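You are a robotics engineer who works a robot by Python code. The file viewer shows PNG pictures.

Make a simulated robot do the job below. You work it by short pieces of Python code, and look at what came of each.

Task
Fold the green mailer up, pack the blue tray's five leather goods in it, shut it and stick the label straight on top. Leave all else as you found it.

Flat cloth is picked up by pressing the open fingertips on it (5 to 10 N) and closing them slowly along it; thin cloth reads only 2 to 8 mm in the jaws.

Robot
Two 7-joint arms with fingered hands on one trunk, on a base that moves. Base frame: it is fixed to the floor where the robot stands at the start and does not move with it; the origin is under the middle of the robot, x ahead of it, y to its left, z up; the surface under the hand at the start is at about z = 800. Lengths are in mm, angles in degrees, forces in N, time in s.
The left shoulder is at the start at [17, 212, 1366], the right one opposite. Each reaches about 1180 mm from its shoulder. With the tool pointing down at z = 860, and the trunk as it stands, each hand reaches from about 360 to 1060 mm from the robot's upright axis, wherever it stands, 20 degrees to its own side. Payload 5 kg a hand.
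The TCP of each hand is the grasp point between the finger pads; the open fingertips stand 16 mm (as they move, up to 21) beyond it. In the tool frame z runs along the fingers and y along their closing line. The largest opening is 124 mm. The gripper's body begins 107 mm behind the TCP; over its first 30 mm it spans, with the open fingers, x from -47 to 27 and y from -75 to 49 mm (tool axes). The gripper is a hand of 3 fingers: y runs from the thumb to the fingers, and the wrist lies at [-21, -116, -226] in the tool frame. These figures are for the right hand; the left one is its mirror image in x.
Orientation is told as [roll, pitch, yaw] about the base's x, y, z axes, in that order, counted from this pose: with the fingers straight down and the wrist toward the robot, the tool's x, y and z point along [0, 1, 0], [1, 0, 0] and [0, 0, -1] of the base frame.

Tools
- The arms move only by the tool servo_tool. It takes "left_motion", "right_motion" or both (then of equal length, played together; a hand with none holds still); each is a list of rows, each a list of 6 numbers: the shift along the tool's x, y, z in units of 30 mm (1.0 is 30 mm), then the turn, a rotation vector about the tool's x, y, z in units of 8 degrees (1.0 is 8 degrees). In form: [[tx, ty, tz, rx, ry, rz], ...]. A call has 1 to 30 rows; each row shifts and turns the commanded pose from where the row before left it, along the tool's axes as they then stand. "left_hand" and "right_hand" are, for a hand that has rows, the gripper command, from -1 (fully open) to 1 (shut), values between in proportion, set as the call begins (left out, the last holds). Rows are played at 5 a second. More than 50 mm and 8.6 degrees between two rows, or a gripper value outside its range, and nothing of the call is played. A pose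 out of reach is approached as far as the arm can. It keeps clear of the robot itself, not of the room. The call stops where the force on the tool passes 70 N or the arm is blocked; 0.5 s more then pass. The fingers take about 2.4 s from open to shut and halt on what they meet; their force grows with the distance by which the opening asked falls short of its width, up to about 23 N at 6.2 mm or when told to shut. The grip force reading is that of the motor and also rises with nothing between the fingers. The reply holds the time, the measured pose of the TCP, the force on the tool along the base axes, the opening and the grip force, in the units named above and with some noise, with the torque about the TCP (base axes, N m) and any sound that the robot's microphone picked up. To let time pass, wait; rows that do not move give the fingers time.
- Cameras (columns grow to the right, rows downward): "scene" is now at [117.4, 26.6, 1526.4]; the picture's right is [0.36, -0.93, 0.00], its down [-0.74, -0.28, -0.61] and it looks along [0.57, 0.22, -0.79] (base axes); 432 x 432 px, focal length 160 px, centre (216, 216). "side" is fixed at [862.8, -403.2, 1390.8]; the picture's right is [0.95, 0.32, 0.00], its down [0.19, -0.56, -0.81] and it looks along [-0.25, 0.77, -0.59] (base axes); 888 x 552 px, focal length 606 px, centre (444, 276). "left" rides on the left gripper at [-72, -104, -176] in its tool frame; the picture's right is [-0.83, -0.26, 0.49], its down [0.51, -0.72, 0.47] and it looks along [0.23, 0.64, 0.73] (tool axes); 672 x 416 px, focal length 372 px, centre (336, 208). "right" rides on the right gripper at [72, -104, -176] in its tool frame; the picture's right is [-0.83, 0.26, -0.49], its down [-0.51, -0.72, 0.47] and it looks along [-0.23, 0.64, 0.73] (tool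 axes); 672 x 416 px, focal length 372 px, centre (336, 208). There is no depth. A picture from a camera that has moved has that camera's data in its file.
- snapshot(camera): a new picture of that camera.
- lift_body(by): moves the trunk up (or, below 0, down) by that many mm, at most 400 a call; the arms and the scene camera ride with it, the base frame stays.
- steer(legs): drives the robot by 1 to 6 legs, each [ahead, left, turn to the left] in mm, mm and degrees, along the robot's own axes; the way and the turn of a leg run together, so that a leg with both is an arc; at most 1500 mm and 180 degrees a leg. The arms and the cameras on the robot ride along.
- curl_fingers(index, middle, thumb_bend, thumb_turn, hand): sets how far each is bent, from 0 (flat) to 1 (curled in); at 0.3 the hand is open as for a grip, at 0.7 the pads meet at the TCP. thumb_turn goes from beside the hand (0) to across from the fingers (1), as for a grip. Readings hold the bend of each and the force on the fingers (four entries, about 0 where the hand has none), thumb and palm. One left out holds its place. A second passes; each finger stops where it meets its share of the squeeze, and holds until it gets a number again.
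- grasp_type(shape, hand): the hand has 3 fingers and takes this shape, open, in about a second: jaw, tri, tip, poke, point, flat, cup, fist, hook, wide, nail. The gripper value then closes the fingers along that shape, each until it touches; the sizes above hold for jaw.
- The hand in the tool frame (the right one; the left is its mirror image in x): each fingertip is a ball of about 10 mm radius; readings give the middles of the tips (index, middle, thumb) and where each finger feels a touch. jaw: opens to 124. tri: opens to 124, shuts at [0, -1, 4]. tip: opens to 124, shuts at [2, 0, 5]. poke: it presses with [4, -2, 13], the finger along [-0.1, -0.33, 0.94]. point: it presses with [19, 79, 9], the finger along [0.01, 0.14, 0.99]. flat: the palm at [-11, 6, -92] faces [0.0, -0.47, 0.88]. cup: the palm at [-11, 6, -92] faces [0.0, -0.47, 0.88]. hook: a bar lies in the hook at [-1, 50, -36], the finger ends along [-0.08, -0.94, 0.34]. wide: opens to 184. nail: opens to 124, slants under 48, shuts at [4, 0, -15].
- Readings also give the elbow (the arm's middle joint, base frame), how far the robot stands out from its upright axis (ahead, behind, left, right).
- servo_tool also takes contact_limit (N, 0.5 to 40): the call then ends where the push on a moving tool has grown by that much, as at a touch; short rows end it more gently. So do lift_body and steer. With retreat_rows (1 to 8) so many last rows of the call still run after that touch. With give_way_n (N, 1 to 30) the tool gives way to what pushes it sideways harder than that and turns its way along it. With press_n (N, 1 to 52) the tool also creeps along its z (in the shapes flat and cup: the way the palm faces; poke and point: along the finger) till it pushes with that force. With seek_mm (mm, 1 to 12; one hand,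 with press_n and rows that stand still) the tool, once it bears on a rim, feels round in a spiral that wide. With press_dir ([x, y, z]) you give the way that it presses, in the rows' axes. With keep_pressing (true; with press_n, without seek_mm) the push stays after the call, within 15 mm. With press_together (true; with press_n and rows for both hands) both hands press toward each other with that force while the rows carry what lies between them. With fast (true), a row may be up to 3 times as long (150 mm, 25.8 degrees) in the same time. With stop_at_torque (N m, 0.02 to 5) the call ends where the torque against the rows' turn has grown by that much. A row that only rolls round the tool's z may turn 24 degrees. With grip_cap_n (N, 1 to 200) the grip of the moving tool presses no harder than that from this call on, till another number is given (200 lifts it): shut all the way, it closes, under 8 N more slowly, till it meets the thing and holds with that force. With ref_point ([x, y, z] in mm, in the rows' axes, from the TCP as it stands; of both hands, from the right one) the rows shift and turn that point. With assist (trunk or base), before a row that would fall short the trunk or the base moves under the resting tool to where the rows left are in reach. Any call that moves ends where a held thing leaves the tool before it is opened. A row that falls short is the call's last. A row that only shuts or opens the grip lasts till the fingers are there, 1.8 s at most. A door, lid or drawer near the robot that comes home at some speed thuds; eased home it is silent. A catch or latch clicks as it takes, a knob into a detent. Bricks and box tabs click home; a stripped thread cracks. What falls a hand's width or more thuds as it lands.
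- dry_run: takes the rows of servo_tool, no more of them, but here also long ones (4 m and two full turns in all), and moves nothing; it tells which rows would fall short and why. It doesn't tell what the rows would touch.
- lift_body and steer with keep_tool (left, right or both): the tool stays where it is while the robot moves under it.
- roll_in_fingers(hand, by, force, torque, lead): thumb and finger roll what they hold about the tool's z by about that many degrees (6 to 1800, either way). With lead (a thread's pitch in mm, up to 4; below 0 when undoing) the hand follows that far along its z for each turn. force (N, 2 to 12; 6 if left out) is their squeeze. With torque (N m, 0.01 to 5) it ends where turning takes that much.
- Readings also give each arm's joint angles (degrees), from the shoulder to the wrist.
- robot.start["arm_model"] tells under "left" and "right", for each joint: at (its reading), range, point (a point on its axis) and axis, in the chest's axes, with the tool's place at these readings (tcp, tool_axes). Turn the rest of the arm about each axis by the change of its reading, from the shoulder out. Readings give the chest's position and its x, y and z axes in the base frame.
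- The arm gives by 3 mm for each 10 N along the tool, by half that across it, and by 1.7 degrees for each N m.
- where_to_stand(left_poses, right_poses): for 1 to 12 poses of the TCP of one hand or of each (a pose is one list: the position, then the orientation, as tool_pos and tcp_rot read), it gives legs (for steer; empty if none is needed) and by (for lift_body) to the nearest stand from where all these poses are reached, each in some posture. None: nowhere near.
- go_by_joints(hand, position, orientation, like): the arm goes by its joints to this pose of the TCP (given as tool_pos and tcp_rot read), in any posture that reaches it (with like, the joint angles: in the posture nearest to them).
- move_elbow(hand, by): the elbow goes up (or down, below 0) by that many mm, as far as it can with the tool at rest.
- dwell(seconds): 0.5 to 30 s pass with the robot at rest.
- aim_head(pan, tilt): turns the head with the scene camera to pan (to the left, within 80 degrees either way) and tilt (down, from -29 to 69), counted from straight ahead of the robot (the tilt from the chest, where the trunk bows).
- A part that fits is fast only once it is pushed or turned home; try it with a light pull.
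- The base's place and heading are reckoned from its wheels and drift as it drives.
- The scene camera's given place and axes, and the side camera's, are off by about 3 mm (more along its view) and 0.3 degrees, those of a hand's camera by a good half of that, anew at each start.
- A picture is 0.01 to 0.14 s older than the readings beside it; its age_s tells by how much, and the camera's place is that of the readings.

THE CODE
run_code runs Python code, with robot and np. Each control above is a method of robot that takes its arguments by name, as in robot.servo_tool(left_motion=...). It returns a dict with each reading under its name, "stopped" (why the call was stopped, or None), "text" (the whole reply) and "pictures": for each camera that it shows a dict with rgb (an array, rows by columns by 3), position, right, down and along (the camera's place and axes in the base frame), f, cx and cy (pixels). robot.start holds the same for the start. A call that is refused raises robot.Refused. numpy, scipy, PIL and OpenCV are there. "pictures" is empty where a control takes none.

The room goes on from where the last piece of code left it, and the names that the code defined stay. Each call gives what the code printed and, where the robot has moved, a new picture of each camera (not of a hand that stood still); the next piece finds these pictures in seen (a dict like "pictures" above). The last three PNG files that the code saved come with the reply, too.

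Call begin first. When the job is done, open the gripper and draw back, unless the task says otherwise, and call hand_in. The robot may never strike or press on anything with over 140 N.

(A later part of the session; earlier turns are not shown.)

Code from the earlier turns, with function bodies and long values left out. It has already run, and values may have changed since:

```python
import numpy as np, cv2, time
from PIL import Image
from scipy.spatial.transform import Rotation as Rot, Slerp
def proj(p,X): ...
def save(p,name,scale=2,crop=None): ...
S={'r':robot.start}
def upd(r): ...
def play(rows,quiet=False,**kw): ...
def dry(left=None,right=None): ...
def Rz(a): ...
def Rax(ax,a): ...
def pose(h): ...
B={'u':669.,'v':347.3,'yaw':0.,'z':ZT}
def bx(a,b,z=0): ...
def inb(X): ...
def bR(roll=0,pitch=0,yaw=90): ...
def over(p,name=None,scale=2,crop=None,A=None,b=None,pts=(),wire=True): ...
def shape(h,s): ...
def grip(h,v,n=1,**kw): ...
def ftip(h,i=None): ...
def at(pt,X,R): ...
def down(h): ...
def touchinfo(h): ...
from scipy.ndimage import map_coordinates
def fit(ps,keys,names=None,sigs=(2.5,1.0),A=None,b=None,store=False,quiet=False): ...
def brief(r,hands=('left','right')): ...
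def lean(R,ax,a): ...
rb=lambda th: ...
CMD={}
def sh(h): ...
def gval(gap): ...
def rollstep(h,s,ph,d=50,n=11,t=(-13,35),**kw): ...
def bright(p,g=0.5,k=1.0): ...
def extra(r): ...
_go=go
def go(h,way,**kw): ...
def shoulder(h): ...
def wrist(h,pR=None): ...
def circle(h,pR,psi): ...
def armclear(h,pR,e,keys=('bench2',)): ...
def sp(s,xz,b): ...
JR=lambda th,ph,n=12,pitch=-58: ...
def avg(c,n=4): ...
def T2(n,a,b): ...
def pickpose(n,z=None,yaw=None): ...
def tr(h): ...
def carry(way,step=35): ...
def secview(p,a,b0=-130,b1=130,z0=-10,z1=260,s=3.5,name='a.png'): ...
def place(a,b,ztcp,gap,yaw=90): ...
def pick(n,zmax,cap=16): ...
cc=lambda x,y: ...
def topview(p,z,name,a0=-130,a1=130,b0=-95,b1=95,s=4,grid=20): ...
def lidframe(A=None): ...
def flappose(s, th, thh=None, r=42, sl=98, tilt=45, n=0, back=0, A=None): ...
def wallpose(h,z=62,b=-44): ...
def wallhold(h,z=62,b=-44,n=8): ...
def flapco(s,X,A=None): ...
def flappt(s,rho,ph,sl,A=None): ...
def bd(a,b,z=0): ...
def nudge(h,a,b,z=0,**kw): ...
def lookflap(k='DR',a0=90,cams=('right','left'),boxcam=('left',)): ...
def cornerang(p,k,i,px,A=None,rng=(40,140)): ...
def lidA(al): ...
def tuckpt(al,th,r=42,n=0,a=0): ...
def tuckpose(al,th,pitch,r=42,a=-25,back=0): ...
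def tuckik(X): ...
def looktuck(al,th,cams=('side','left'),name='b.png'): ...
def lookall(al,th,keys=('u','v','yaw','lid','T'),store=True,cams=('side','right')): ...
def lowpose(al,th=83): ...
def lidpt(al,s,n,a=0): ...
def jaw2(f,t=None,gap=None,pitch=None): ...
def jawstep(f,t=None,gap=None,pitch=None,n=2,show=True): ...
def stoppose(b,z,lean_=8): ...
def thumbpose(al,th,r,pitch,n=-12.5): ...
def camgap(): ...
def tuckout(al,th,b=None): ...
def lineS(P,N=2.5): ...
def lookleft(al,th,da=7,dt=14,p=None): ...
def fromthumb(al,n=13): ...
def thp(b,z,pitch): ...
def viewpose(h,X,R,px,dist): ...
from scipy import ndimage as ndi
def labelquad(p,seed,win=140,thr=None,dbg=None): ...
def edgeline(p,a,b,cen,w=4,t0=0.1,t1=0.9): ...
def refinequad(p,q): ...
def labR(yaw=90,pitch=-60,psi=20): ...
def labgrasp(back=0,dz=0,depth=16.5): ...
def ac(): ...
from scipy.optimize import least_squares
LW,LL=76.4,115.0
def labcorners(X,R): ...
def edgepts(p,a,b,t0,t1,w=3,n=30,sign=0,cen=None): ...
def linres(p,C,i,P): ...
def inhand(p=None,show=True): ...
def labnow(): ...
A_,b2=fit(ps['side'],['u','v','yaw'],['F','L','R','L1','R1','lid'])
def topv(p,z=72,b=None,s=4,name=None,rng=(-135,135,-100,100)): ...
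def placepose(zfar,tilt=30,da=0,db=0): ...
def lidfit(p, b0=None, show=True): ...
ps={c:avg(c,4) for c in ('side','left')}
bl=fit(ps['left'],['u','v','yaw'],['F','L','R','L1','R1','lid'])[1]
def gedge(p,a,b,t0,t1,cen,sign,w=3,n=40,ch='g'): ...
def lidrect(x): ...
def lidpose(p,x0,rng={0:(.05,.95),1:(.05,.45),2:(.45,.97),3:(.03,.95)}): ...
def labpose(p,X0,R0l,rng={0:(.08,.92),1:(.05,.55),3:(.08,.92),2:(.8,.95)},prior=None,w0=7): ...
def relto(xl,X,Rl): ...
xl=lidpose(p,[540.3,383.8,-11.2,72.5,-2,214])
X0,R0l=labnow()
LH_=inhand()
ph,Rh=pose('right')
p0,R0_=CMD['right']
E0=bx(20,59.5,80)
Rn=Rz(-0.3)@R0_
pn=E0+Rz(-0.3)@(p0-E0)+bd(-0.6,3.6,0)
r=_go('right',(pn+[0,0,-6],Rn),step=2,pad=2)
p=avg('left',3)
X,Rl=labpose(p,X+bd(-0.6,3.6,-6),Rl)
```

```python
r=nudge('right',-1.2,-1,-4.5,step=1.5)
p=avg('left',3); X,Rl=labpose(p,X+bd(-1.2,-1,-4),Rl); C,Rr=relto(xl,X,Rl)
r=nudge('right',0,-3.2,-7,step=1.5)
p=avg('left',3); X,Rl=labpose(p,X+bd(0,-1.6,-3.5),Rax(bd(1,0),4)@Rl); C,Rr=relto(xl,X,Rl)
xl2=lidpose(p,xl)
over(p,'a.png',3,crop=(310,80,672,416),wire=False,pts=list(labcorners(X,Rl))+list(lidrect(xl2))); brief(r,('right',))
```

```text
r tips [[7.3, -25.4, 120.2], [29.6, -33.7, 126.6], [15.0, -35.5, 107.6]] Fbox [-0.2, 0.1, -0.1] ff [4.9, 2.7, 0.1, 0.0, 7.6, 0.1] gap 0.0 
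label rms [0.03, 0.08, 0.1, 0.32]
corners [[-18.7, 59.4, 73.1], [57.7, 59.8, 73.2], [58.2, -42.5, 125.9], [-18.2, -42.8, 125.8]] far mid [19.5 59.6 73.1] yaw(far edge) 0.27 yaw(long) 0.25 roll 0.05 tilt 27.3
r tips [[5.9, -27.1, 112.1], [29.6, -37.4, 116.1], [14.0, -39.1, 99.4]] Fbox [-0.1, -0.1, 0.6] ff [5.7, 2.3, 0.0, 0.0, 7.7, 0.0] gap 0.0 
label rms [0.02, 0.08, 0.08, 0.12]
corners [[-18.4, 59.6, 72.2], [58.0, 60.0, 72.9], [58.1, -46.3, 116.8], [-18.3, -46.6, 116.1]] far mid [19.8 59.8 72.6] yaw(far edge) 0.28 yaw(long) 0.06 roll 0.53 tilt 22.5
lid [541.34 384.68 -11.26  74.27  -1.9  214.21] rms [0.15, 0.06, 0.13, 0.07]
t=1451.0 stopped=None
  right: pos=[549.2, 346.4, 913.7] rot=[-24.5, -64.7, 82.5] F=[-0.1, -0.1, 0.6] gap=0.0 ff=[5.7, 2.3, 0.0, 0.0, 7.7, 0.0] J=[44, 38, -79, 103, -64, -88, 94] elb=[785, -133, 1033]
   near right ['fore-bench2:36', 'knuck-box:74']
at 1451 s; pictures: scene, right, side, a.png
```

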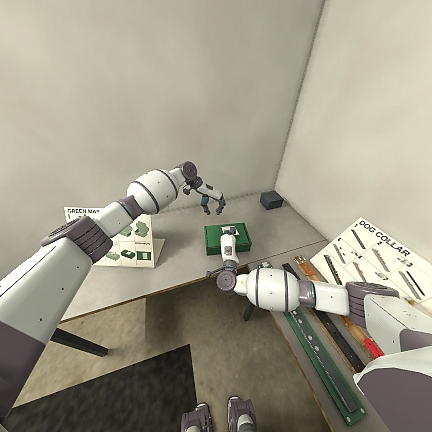

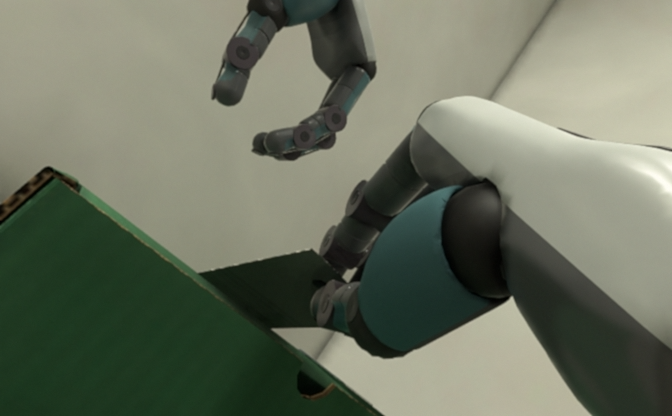

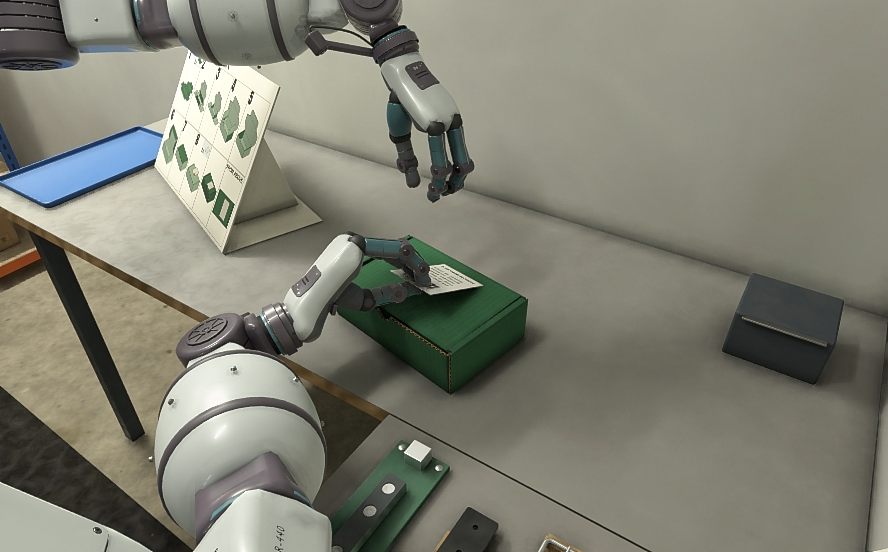

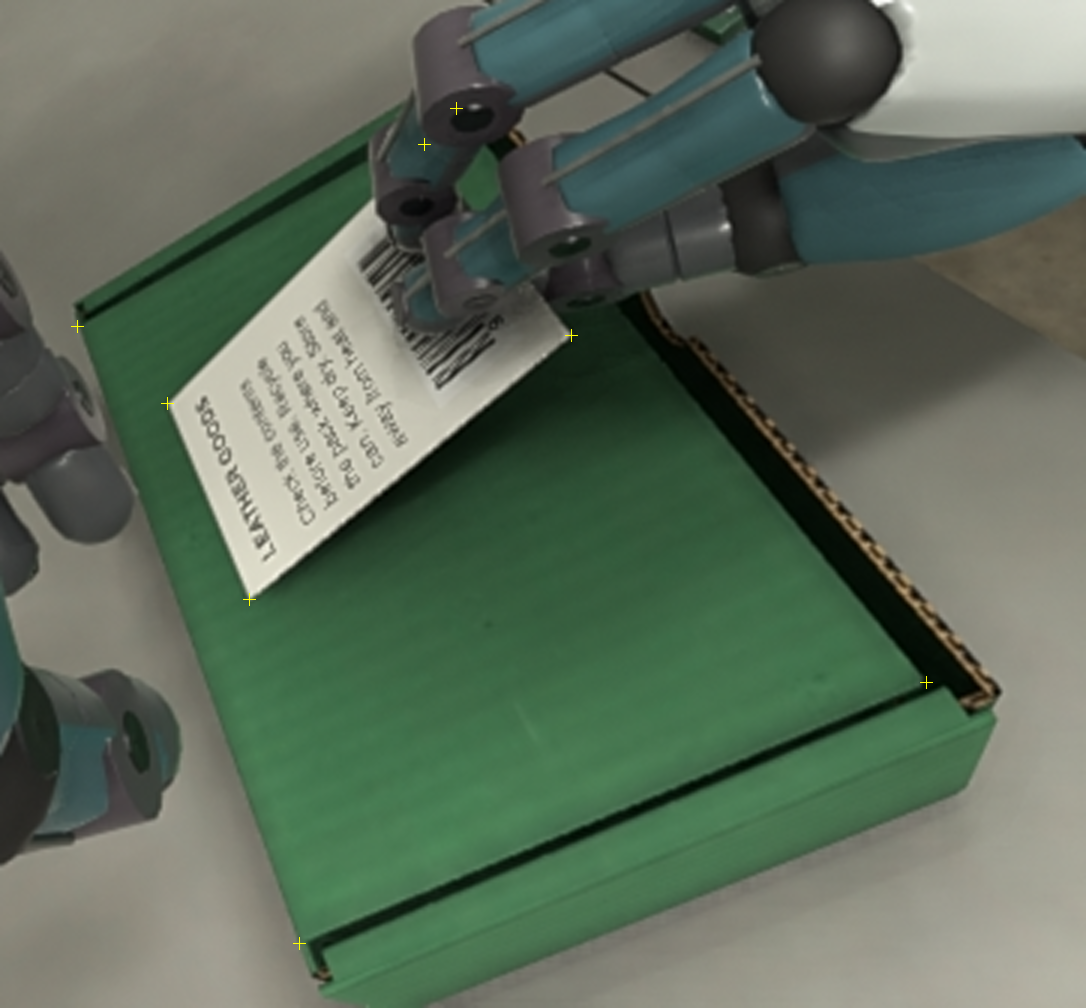

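```python
C,Rr=relto(xl2,X,Rl)
BL=dict(u=(xl[0]+xl2[0])/2,v=(xl[1]+xl2[1])/2,yaw=-11.2)
def lx(a,b,z): return Rz(BL['yaw'])@np.array([a,b,z],float)+[BL['u'],BL['v'],803]
Rpin=lean(bR(0,15,8),[1,0,0],-15)
go('left',(bx(-110,85,190),bR(0,5,4)),step=15,astep=4,fresh=True,show=False)
shape('left','flat'); CMD['left']=None; FT=ftip('left').copy(); print(FT)
def pinpose(a,b,z): return at(FT[1],lx(a,b,z),Rpin)
w=pinpose(19,51,85.3); print('tips at pin',inb(FT@Rpin.T+w[0]).round(1),'wrist',(w[0]+Rpin@[21,-116,-226]).round(),inb(w[0]+Rpin@[21,-116,-226]).round())
dry(left=[pinpose(10,70,170),pinpose(19,51,110),w])
go('left',pinpose(10,70,170),step=15,astep=4,fresh=True); brief(S['r'],('left',))
go('left',pinpose(19,53,108),step=8); brief(S['r'],('left',))
```

```text
corners [[-19.7, 58.6, 72.2], [56.7, 59.1, 72.9], [57.0, -47.2, 116.8], [-19.4, -47.7, 116.1]] far mid [18.5 58.9 72.6] yaw(far edge) 0.36 yaw(long) 0.14 roll 0.53 tilt 22.5
[[-15.4 112.8 -23.6]
 [ 14.8 122.2 -16.5]
 [-57.2  64.8 -54.3]]
tips at pin [[ 13.5  22.1 102.3]
 [ 16.4  49.6  85.3]
 [-18.7 -12.2 155. ]] wrist [ 407.  514. 1148.] [-159.  100.  345.]
every row is in reach
left fingertips at the last pose, as now bent (base frame): [[664.0, 235.0, 904.0], [680.0, 257.0, 886.0], [621.0, 220.0, 957.0]]
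l tips [[10.0, 43.3, 189.5], [16.0, 72.4, 172.6], [-25.1, 13.9, 239.0]] Fbox [0.1, 0.1, -0.1] ff [0.1, 0.0, 0.0, 0.1, 0.1, 0.0] gap 0.2 
t=1455.1 stopped=None
  left: pos=[440.3, 449.2, 995.3] rot=[-15.7, 16.9, -7.4] F=[0.1, 0.1, -0.1] gap=0.2 ff=[0.1, 0.0, 0.0, 0.1, 0.1, 0.0] J=[85, 12, -75, 55, 94, -86, -40] elb=[81, 229, 1242]
l tips [[23.9, 24.5, 129.1], [30.1, 53.7, 112.5], [-11.8, -5.2, 178.1]] Fbox [-0.1, 0.0, -0.3] ff [0.0, 0.0, 0.0, 0.0, 0.0, 0.0] gap 0.2 
t=1457.7 stopped=None
  left: pos=[450.3, 428.1, 933.7] rot=[-15.3, 16.3, -7.3] F=[-0.1, 0.1, -0.3] gap=0.2 ff=[0.0, 0.0, 0.0, 0.0, 0.0, 0.0] J=[81, 13, -76, 57, 93, -81, -40] elb=[81, 221, 1206]
   near left ['fore-card:78']
at 1458 s; pictures: scene, left, side
```

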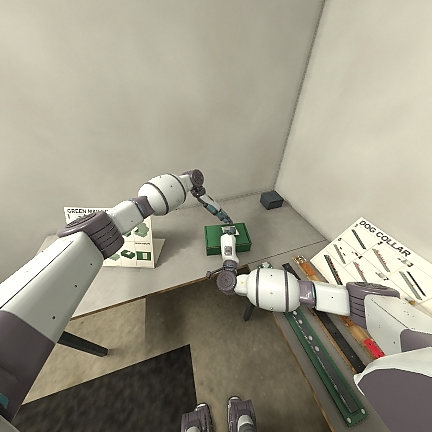

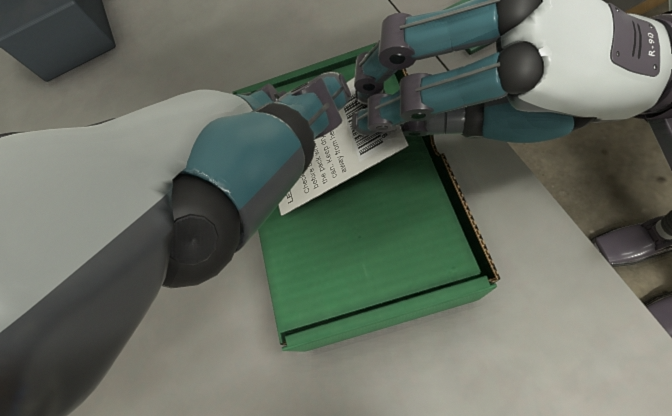

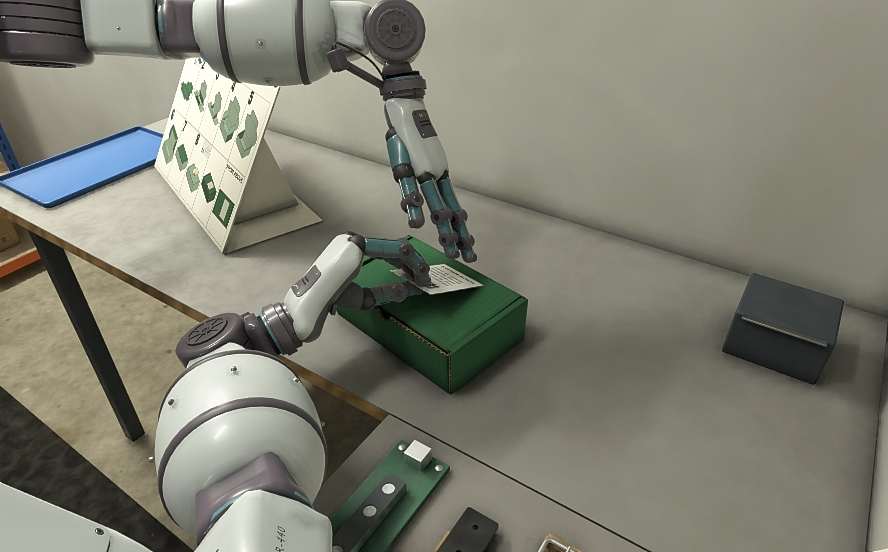

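```python
FT=ftip('left').copy(); print(FT)
Rpin=lean(bR(0,15,2),[1,0,0],-21)
w=pinpose(19,51,85.3); print('tips at pin',inb(FT@Rpin.T+w[0]).round(1),'wrist',(w[0]+Rpin@[21,-116,-226]).round())
go('left',pinpose(19,51,98),step=5,astep=3); brief(S['r'],('left',))
r=go('left',pinpose(19,51,83),step=1,contact_limit=1.0); touchinfo('left'); sh('right')
save(avg('side',2),'a.png',5,crop=(370,200,530,330)); save(avg('right',2),'b.png',3,crop=(130,120,430,400))
```

```text
[[-16.3 118.9 -29.9]
 [ 15.  131.3 -24.3]
 [-52.3  69.1 -57.8]]
tips at pin [[  7.   23.1 104.7]
 [ 16.4  49.6  85.3]
 [-32.6   2.5 155.3]] wrist [ 404.  557. 1130.]
l tips [[6.0, 24.3, 118.4], [15.4, 50.8, 99.0], [-33.5, 3.6, 169.1]] Fbox [-0.4, 0.2, 0.0] ff [0.0, 0.0, 0.1, 0.0, 0.0, 0.1] gap 0.2 
t=1459.5 stopped=None
  left: pos=[435.5, 442.9, 918.9] rot=[-21.8, 14.7, -14.6] F=[-0.3, 0.3, 0.0] gap=0.2 ff=[0.0, 0.0, 0.1, 0.0, 0.0, 0.1] J=[81, 7, -75, 42, 97, -88, -54] elb=[127, 216, 1209]
   near left ['fore-card:64']
l tips [[5.6, 23.3, 102.5], [15.3, 50.2, 83.7], [-34.0, 2.6, 153.2]] Fbox [-0.6, 0.5, -0.6] ff [0.1, 0.4, 0.0, 0.0, 0.0, 0.0] gap 0.2 stopped in row 17 (left hand): the force on the tool changed by as much as was asked; the commanded pose now lies on the row's line, as far along as the tool got
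  tips [[553.4, 407.0, 905.5], [568.2, 431.5, 886.7], [510.6, 394.3, 956.2]] touch [None, ([567.8, 427.8, 878.4], [-0.5, 2.7, 8.7]), None]
r tips [[6.0, -27.1, 112.4], [28.6, -35.4, 117.3], [14.0, -39.2, 99.7]] Fbox [-0.5, -0.1, -1.0] ff [5.5, 2.7, 0.0, 0.1, 8.1, 0.0] gap 0.0 stopped in row 17 (left hand): the force on the tool changed by as much as was asked; the commanded pose now lies on the row's line, as far along as the tool got
at 1463 s; pictures: scene, left, side, a.png, b.png
```

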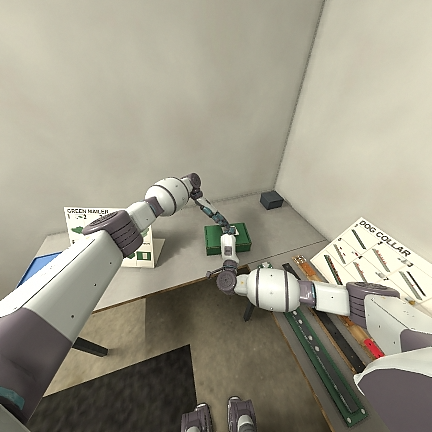

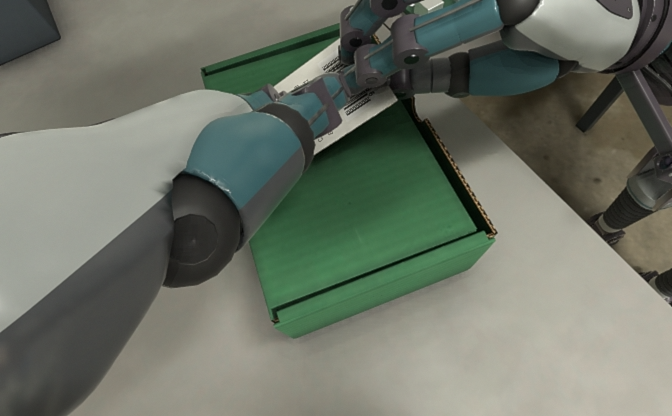

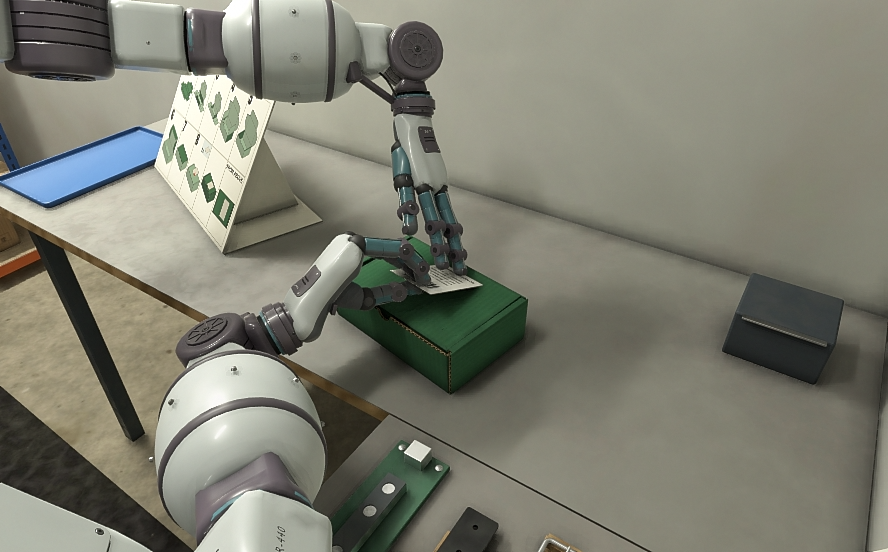

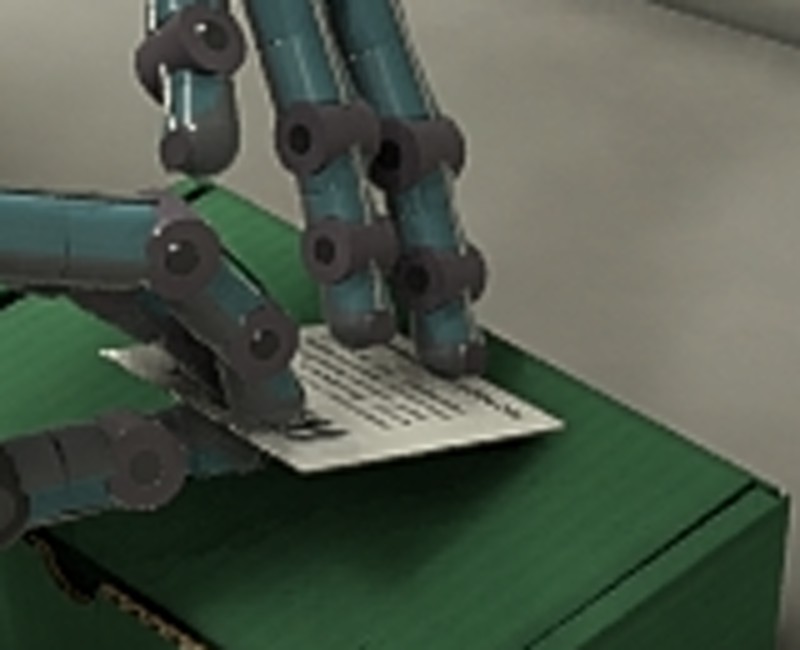

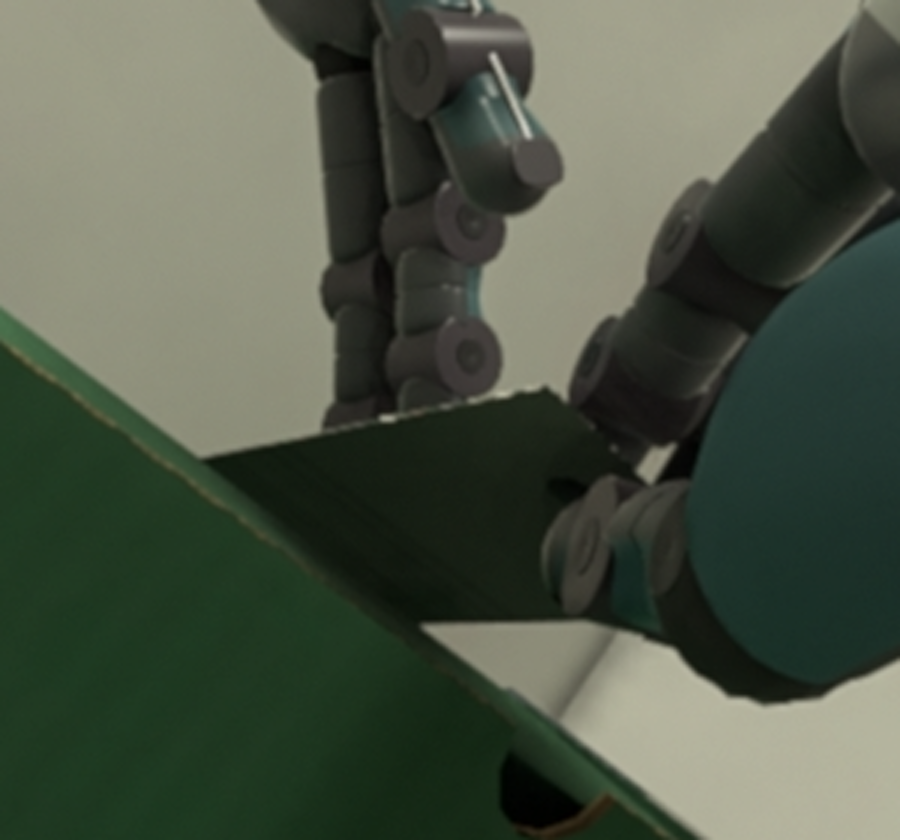

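```python
r=play({'left':[[0]*6]*8},press_n=2.5,press_dir=down('left'),keep_pressing=True,quiet=True); sh('left'); CMD['left']=None
save(avg('side',2),'a.png',5,crop=(370,200,530,330))
r=grip('right',gval(9),3,quiet=True); sh('right'); sh('left')
save(avg('side',2),'b.png',5,crop=(370,200,530,330))
```

```text
l tips [[6.0, 23.4, 102.2], [14.6, 49.5, 81.8], [-34.0, 2.6, 152.5]] Fbox [0.3, 0.3, 1.5] ff [0.1, 2.5, 0.0, 0.0, 0.0, 0.0] gap 0.2 
r tips [[7.7, -26.0, 118.3], [28.3, -34.3, 121.1], [15.1, -40.6, 94.8]] Fbox [0.0, -0.5, -0.2] ff [0.0, 0.1, 0.1, 0.0, 0.3, 0.0] gap 7.5 
l tips [[6.1, 23.3, 101.8], [14.7, 49.4, 81.4], [-33.8, 2.5, 152.1]] Fbox [0.7, 0.3, 2.4] ff [0.1, 2.1, 0.0, 0.0, 0.1, 0.0] gap 0.2
at 1467 s; pictures: scene, right, side, a.png, b.png
```

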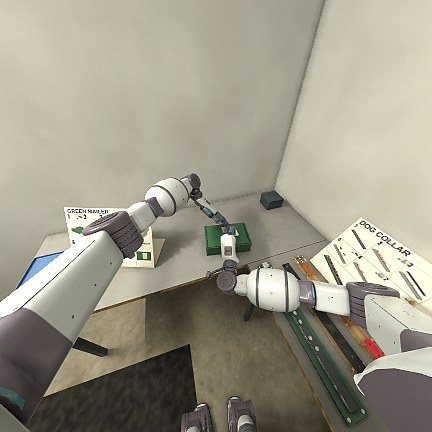

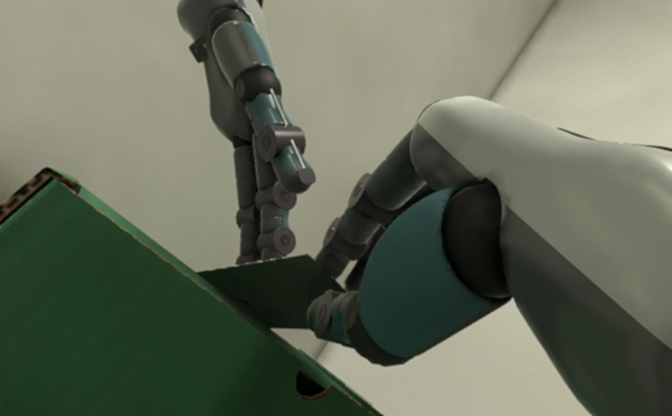

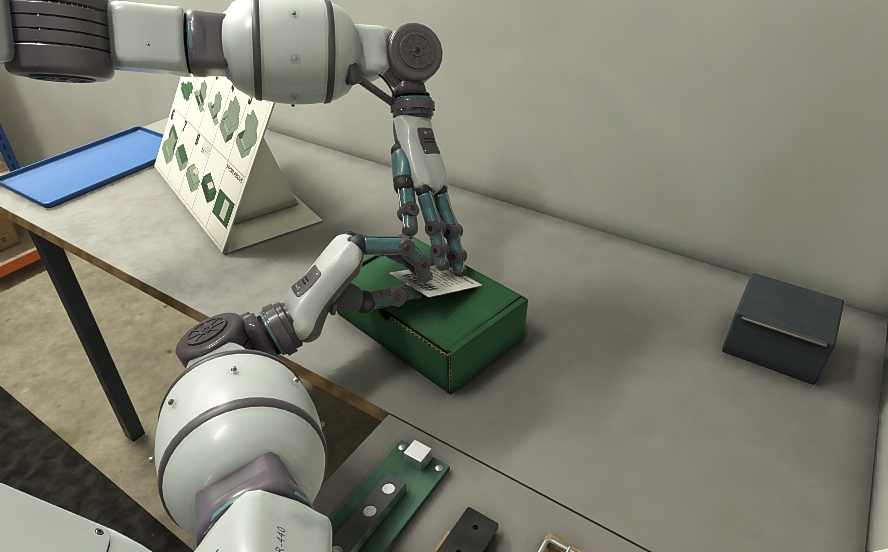

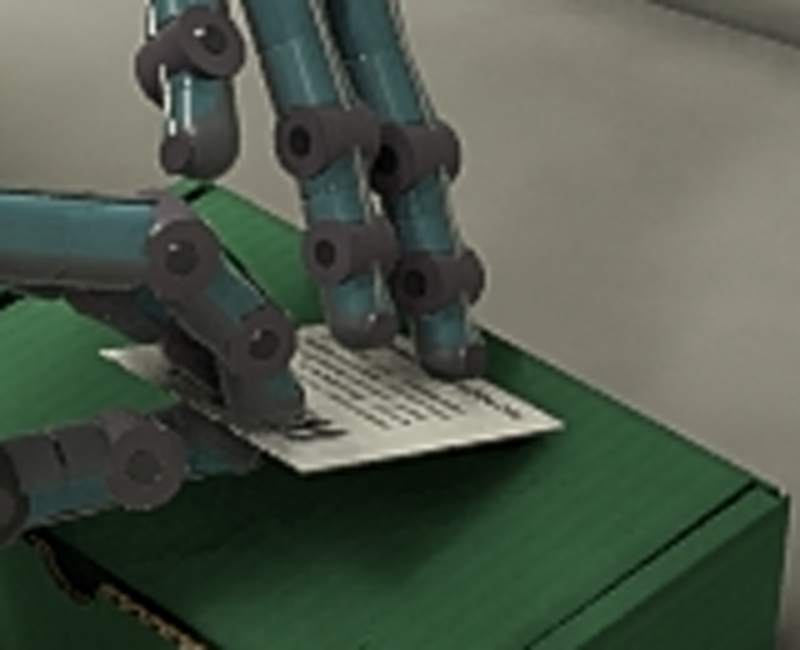

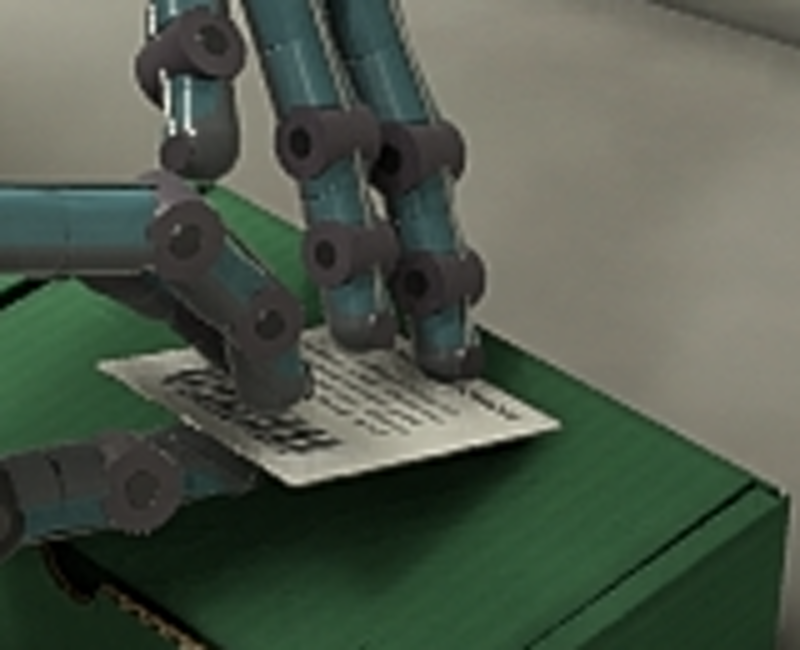

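```python
r=nudge('right',0,-10,0,step=1.5); sh('left')
save(avg('side',2),'a.png',5,crop=(370,200,530,330))
r=nudge('right',0,-14,1,step=1.2); sh('left')
save(avg('side',2),'b.png',5,crop=(370,200,530,330))
```

```text
r tips [[9.1, -35.9, 118.6], [29.7, -44.1, 121.4], [16.5, -50.5, 95.1]] Fbox [-0.1, -0.1, -0.3] ff [0.0, 0.0, 0.0, 0.1, 0.2, 0.0] gap 7.5 
l tips [[5.9, 23.0, 101.8], [14.5, 49.2, 81.4], [-34.1, 2.3, 152.1]] Fbox [0.1, 0.7, 2.2] ff [0.0, 2.0, 0.1, 0.0, 0.1, 0.1] gap 0.2 
r tips [[8.5, -48.4, 120.8], [29.1, -56.6, 123.6], [15.9, -63.0, 97.3]] Fbox [-0.1, -0.3, -0.1] ff [0.1, 0.0, 0.0, 0.0, 0.4, 0.0] gap 7.5 
l tips [[7.0, 21.7, 102.4], [15.7, 47.8, 82.0], [-32.9, 1.0, 152.7]] Fbox [-0.1, 0.1, 2.1] ff [0.0, 2.0, 0.0, 0.0, 0.0, 0.0] gap 0.2
at 1472 s; pictures: scene, right, side, a.png, b.png
```

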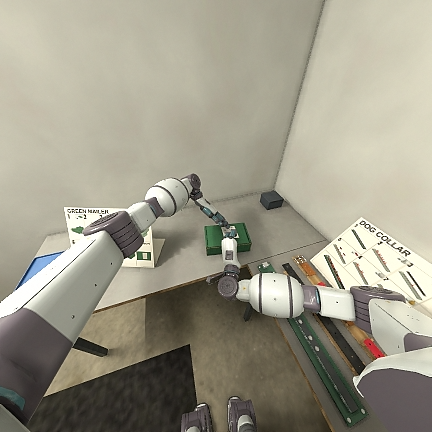

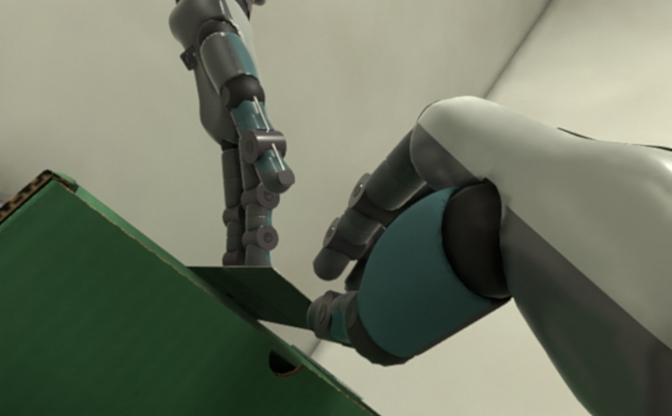

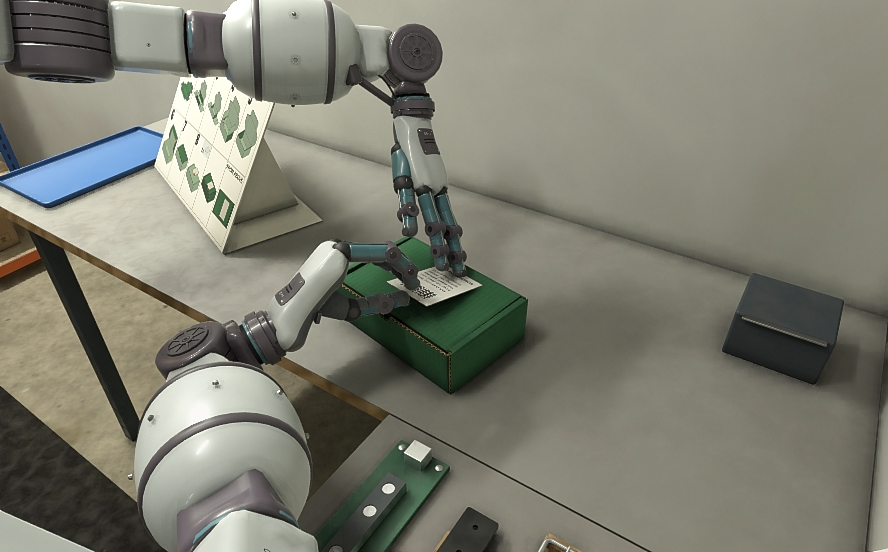

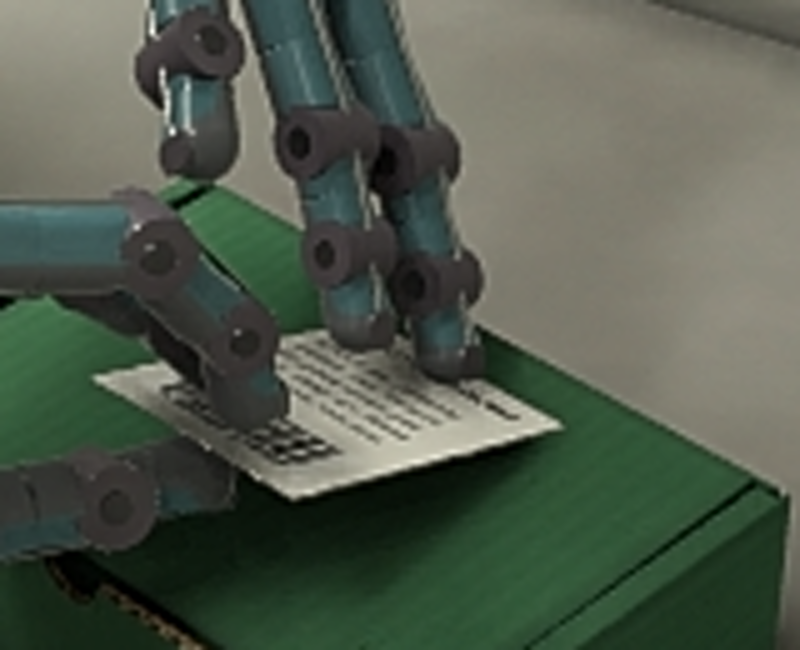

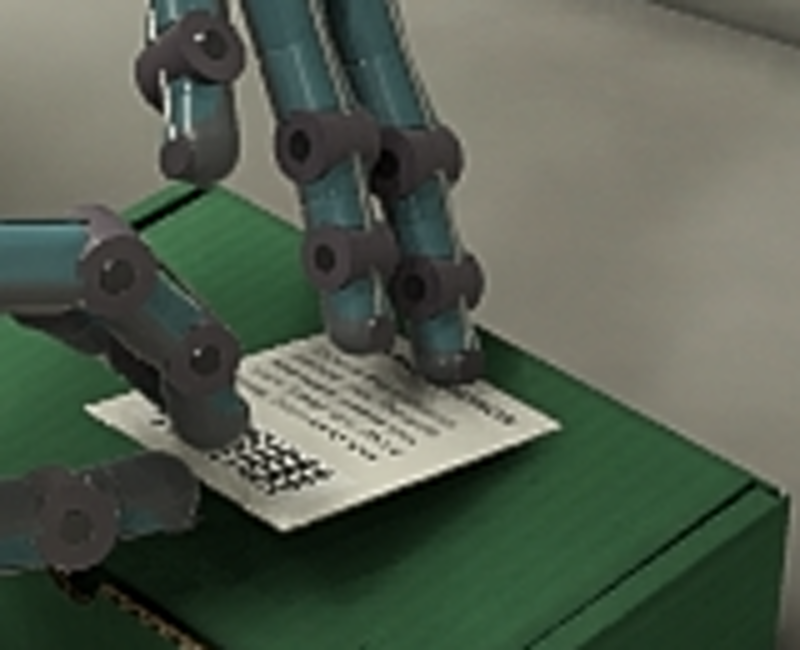

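```python
p=avg('left',4); sd=avg('side',4)
xl3=lidpose(p,xl2,rng={0:(.03,.25),1:(.05,.6),2:(.45,.97),3:(.03,.95)})
Rl0=Rz(xl3[2])@Rax([1,0,0],-11); E=Rz(xl3[2])@[18.5,58.9,72.8]+[xl3[0],xl3[1],803]
over(p,'a.png',3,crop=(190,0,520,350),wire=False,pts=list(labcorners(E-Rl0@[0,LL/2,0],Rl0))+list(lidrect(xl3)))
xs=lidpose(sd,[546,386,-11,72.5,-2,214],rng={0:(.7,.97),1:(.05,.95),2:(.05,.5),3:(.05,.95)})
Rl0=Rz(xs[2])@Rax([1,0,0],-11); E=Rz(xs[2])@[18.5,58.9,72.8]+[xs[0],xs[1],803]
over(sd,'b.png',5,crop=(330,220,540,370),wire=False,pts=list(labcorners(E-Rl0@[0,LL/2,0],Rl0))+list(lidrect(xs)))
```

```text
lid [541.48 385.24 -11.23  74.36  -1.96 213.97] rms [0.12, 0.09, 0.14, 0.07]
lid [543.98 386.72 -11.95  72.59  -2.02 214.18] rms [0.12, 0.28, 0.11, 0.6]
at 1472 s; pictures: a.png, b.png
```

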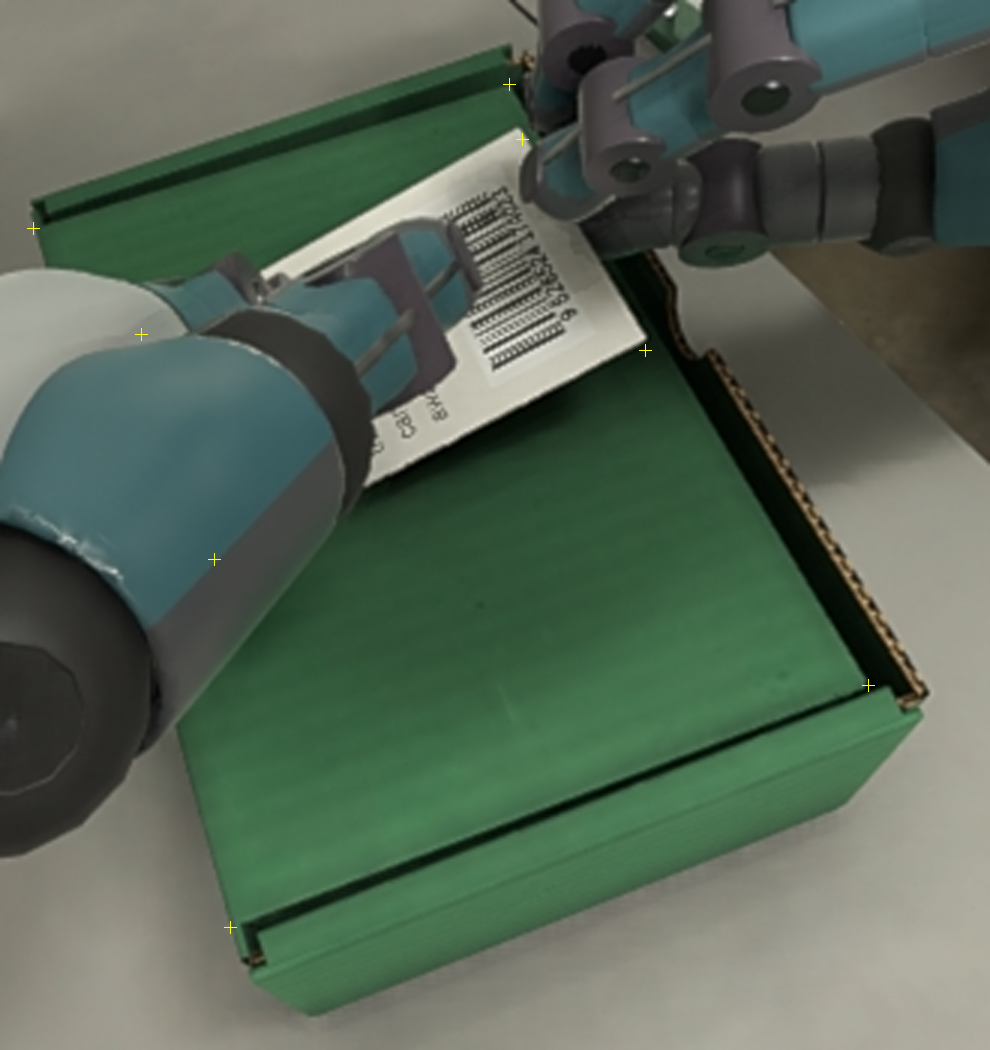

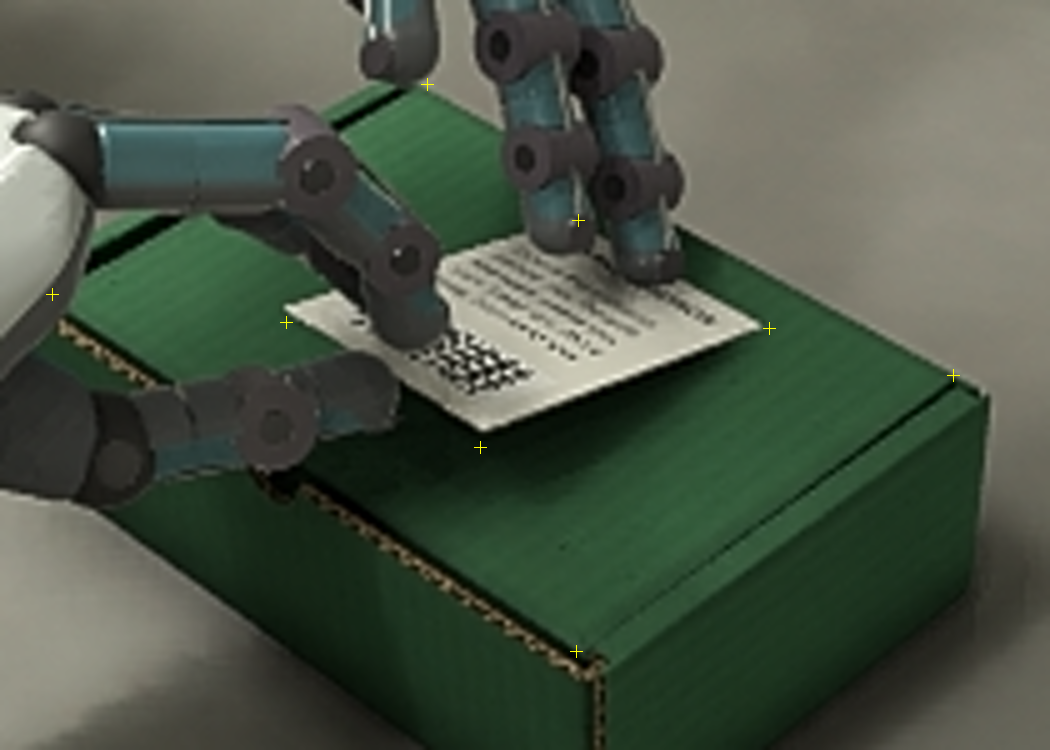

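```python
r=nudge('right',0,-14,0,step=1.0); sh('left')
r=nudge('right',0,-25,12,step=4); sh('left'); print(r['text'][-600:])
p=avg('left',4); sd=avg('side',4)
Rl0=Rz(xl3[2])@Rax([1,0,0],1.9); E=Rz(xl3[2])@[18.5,58.9,73.8]+[xl3[0],xl3[1],803]
over(p,'a.png',3,crop=(190,0,520,350),wire=False,pts=list(labcorners(E-Rl0@[0,LL/2,0],Rl0))+list(lidrect(xl3)))
save(sd,'b.png',5,crop=(330,220,540,370))
```

```text
r tips [[8.2, -61.1, 122.2], [30.4, -67.9, 127.6], [15.3, -77.1, 97.5]] Fbox [0.2, 0.0, -0.0] ff [0.0, 0.1, 0.1, 0.0, 0.0, 0.1] gap 8.3 
l tips [[7.4, 22.6, 98.2], [16.6, 49.9, 79.5], [-32.7, 1.8, 148.4]] Fbox [0.9, -0.5, 2.4] ff [0.1, 2.0, 0.0, 0.0, 0.0, 0.0] gap 0.2 
r tips [[8.6, -85.7, 134.1], [30.9, -92.5, 139.5], [15.7, -101.7, 109.4]] Fbox [0.0, -0.0, 0.1] ff [0.0, 0.0, 0.0, 0.0, 0.0, 0.0] gap 8.3 
l tips [[7.1, 22.7, 98.2], [16.5, 49.9, 78.5], [-33.0, 2.0, 148.4]] Fbox [0.5, -0.0, 2.6] ff [0.0, 2.5, 0.0, 0.0, 0.1, 0.0] gap 0.2 
0.67, 0.67, 1.0]
right_finger forces: [0.0, 0.0, 0.0, 0.0, 0.0, 0.0]
right_fingertips: [[8.0, 13.2, 4.9], [-15.8, 14.6, 5.1], [0.7, -16.2, 3.5]]
right_joint angles: [40.7, 40.6, -79.8, 111.4, -66.8, -92.1, 90.7]
right_elbow: [740.5, -378.4, 1028.8]
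right joints allow a turn about the tool's z of: [150.0, -270.0]
trunk travel left (down, up): [-545.0, 18.0]
robot x, y, heading: [198.3, -356.4, 63.9]
stands out: [917.0, 260.0, 319.0, 578.0]
chest position: [198.2, -353.3, 1366.5]
chest axes: [[0.4308, 0.8815, -0.1932], [-0.8985, 0.439, 0.0], [0.0849, 0.1736, 0.9812]]
head pan, tilt: [-8.1, 42.1]
at 1477 s; pictures: scene, right, left, side, a.png, b.png
```

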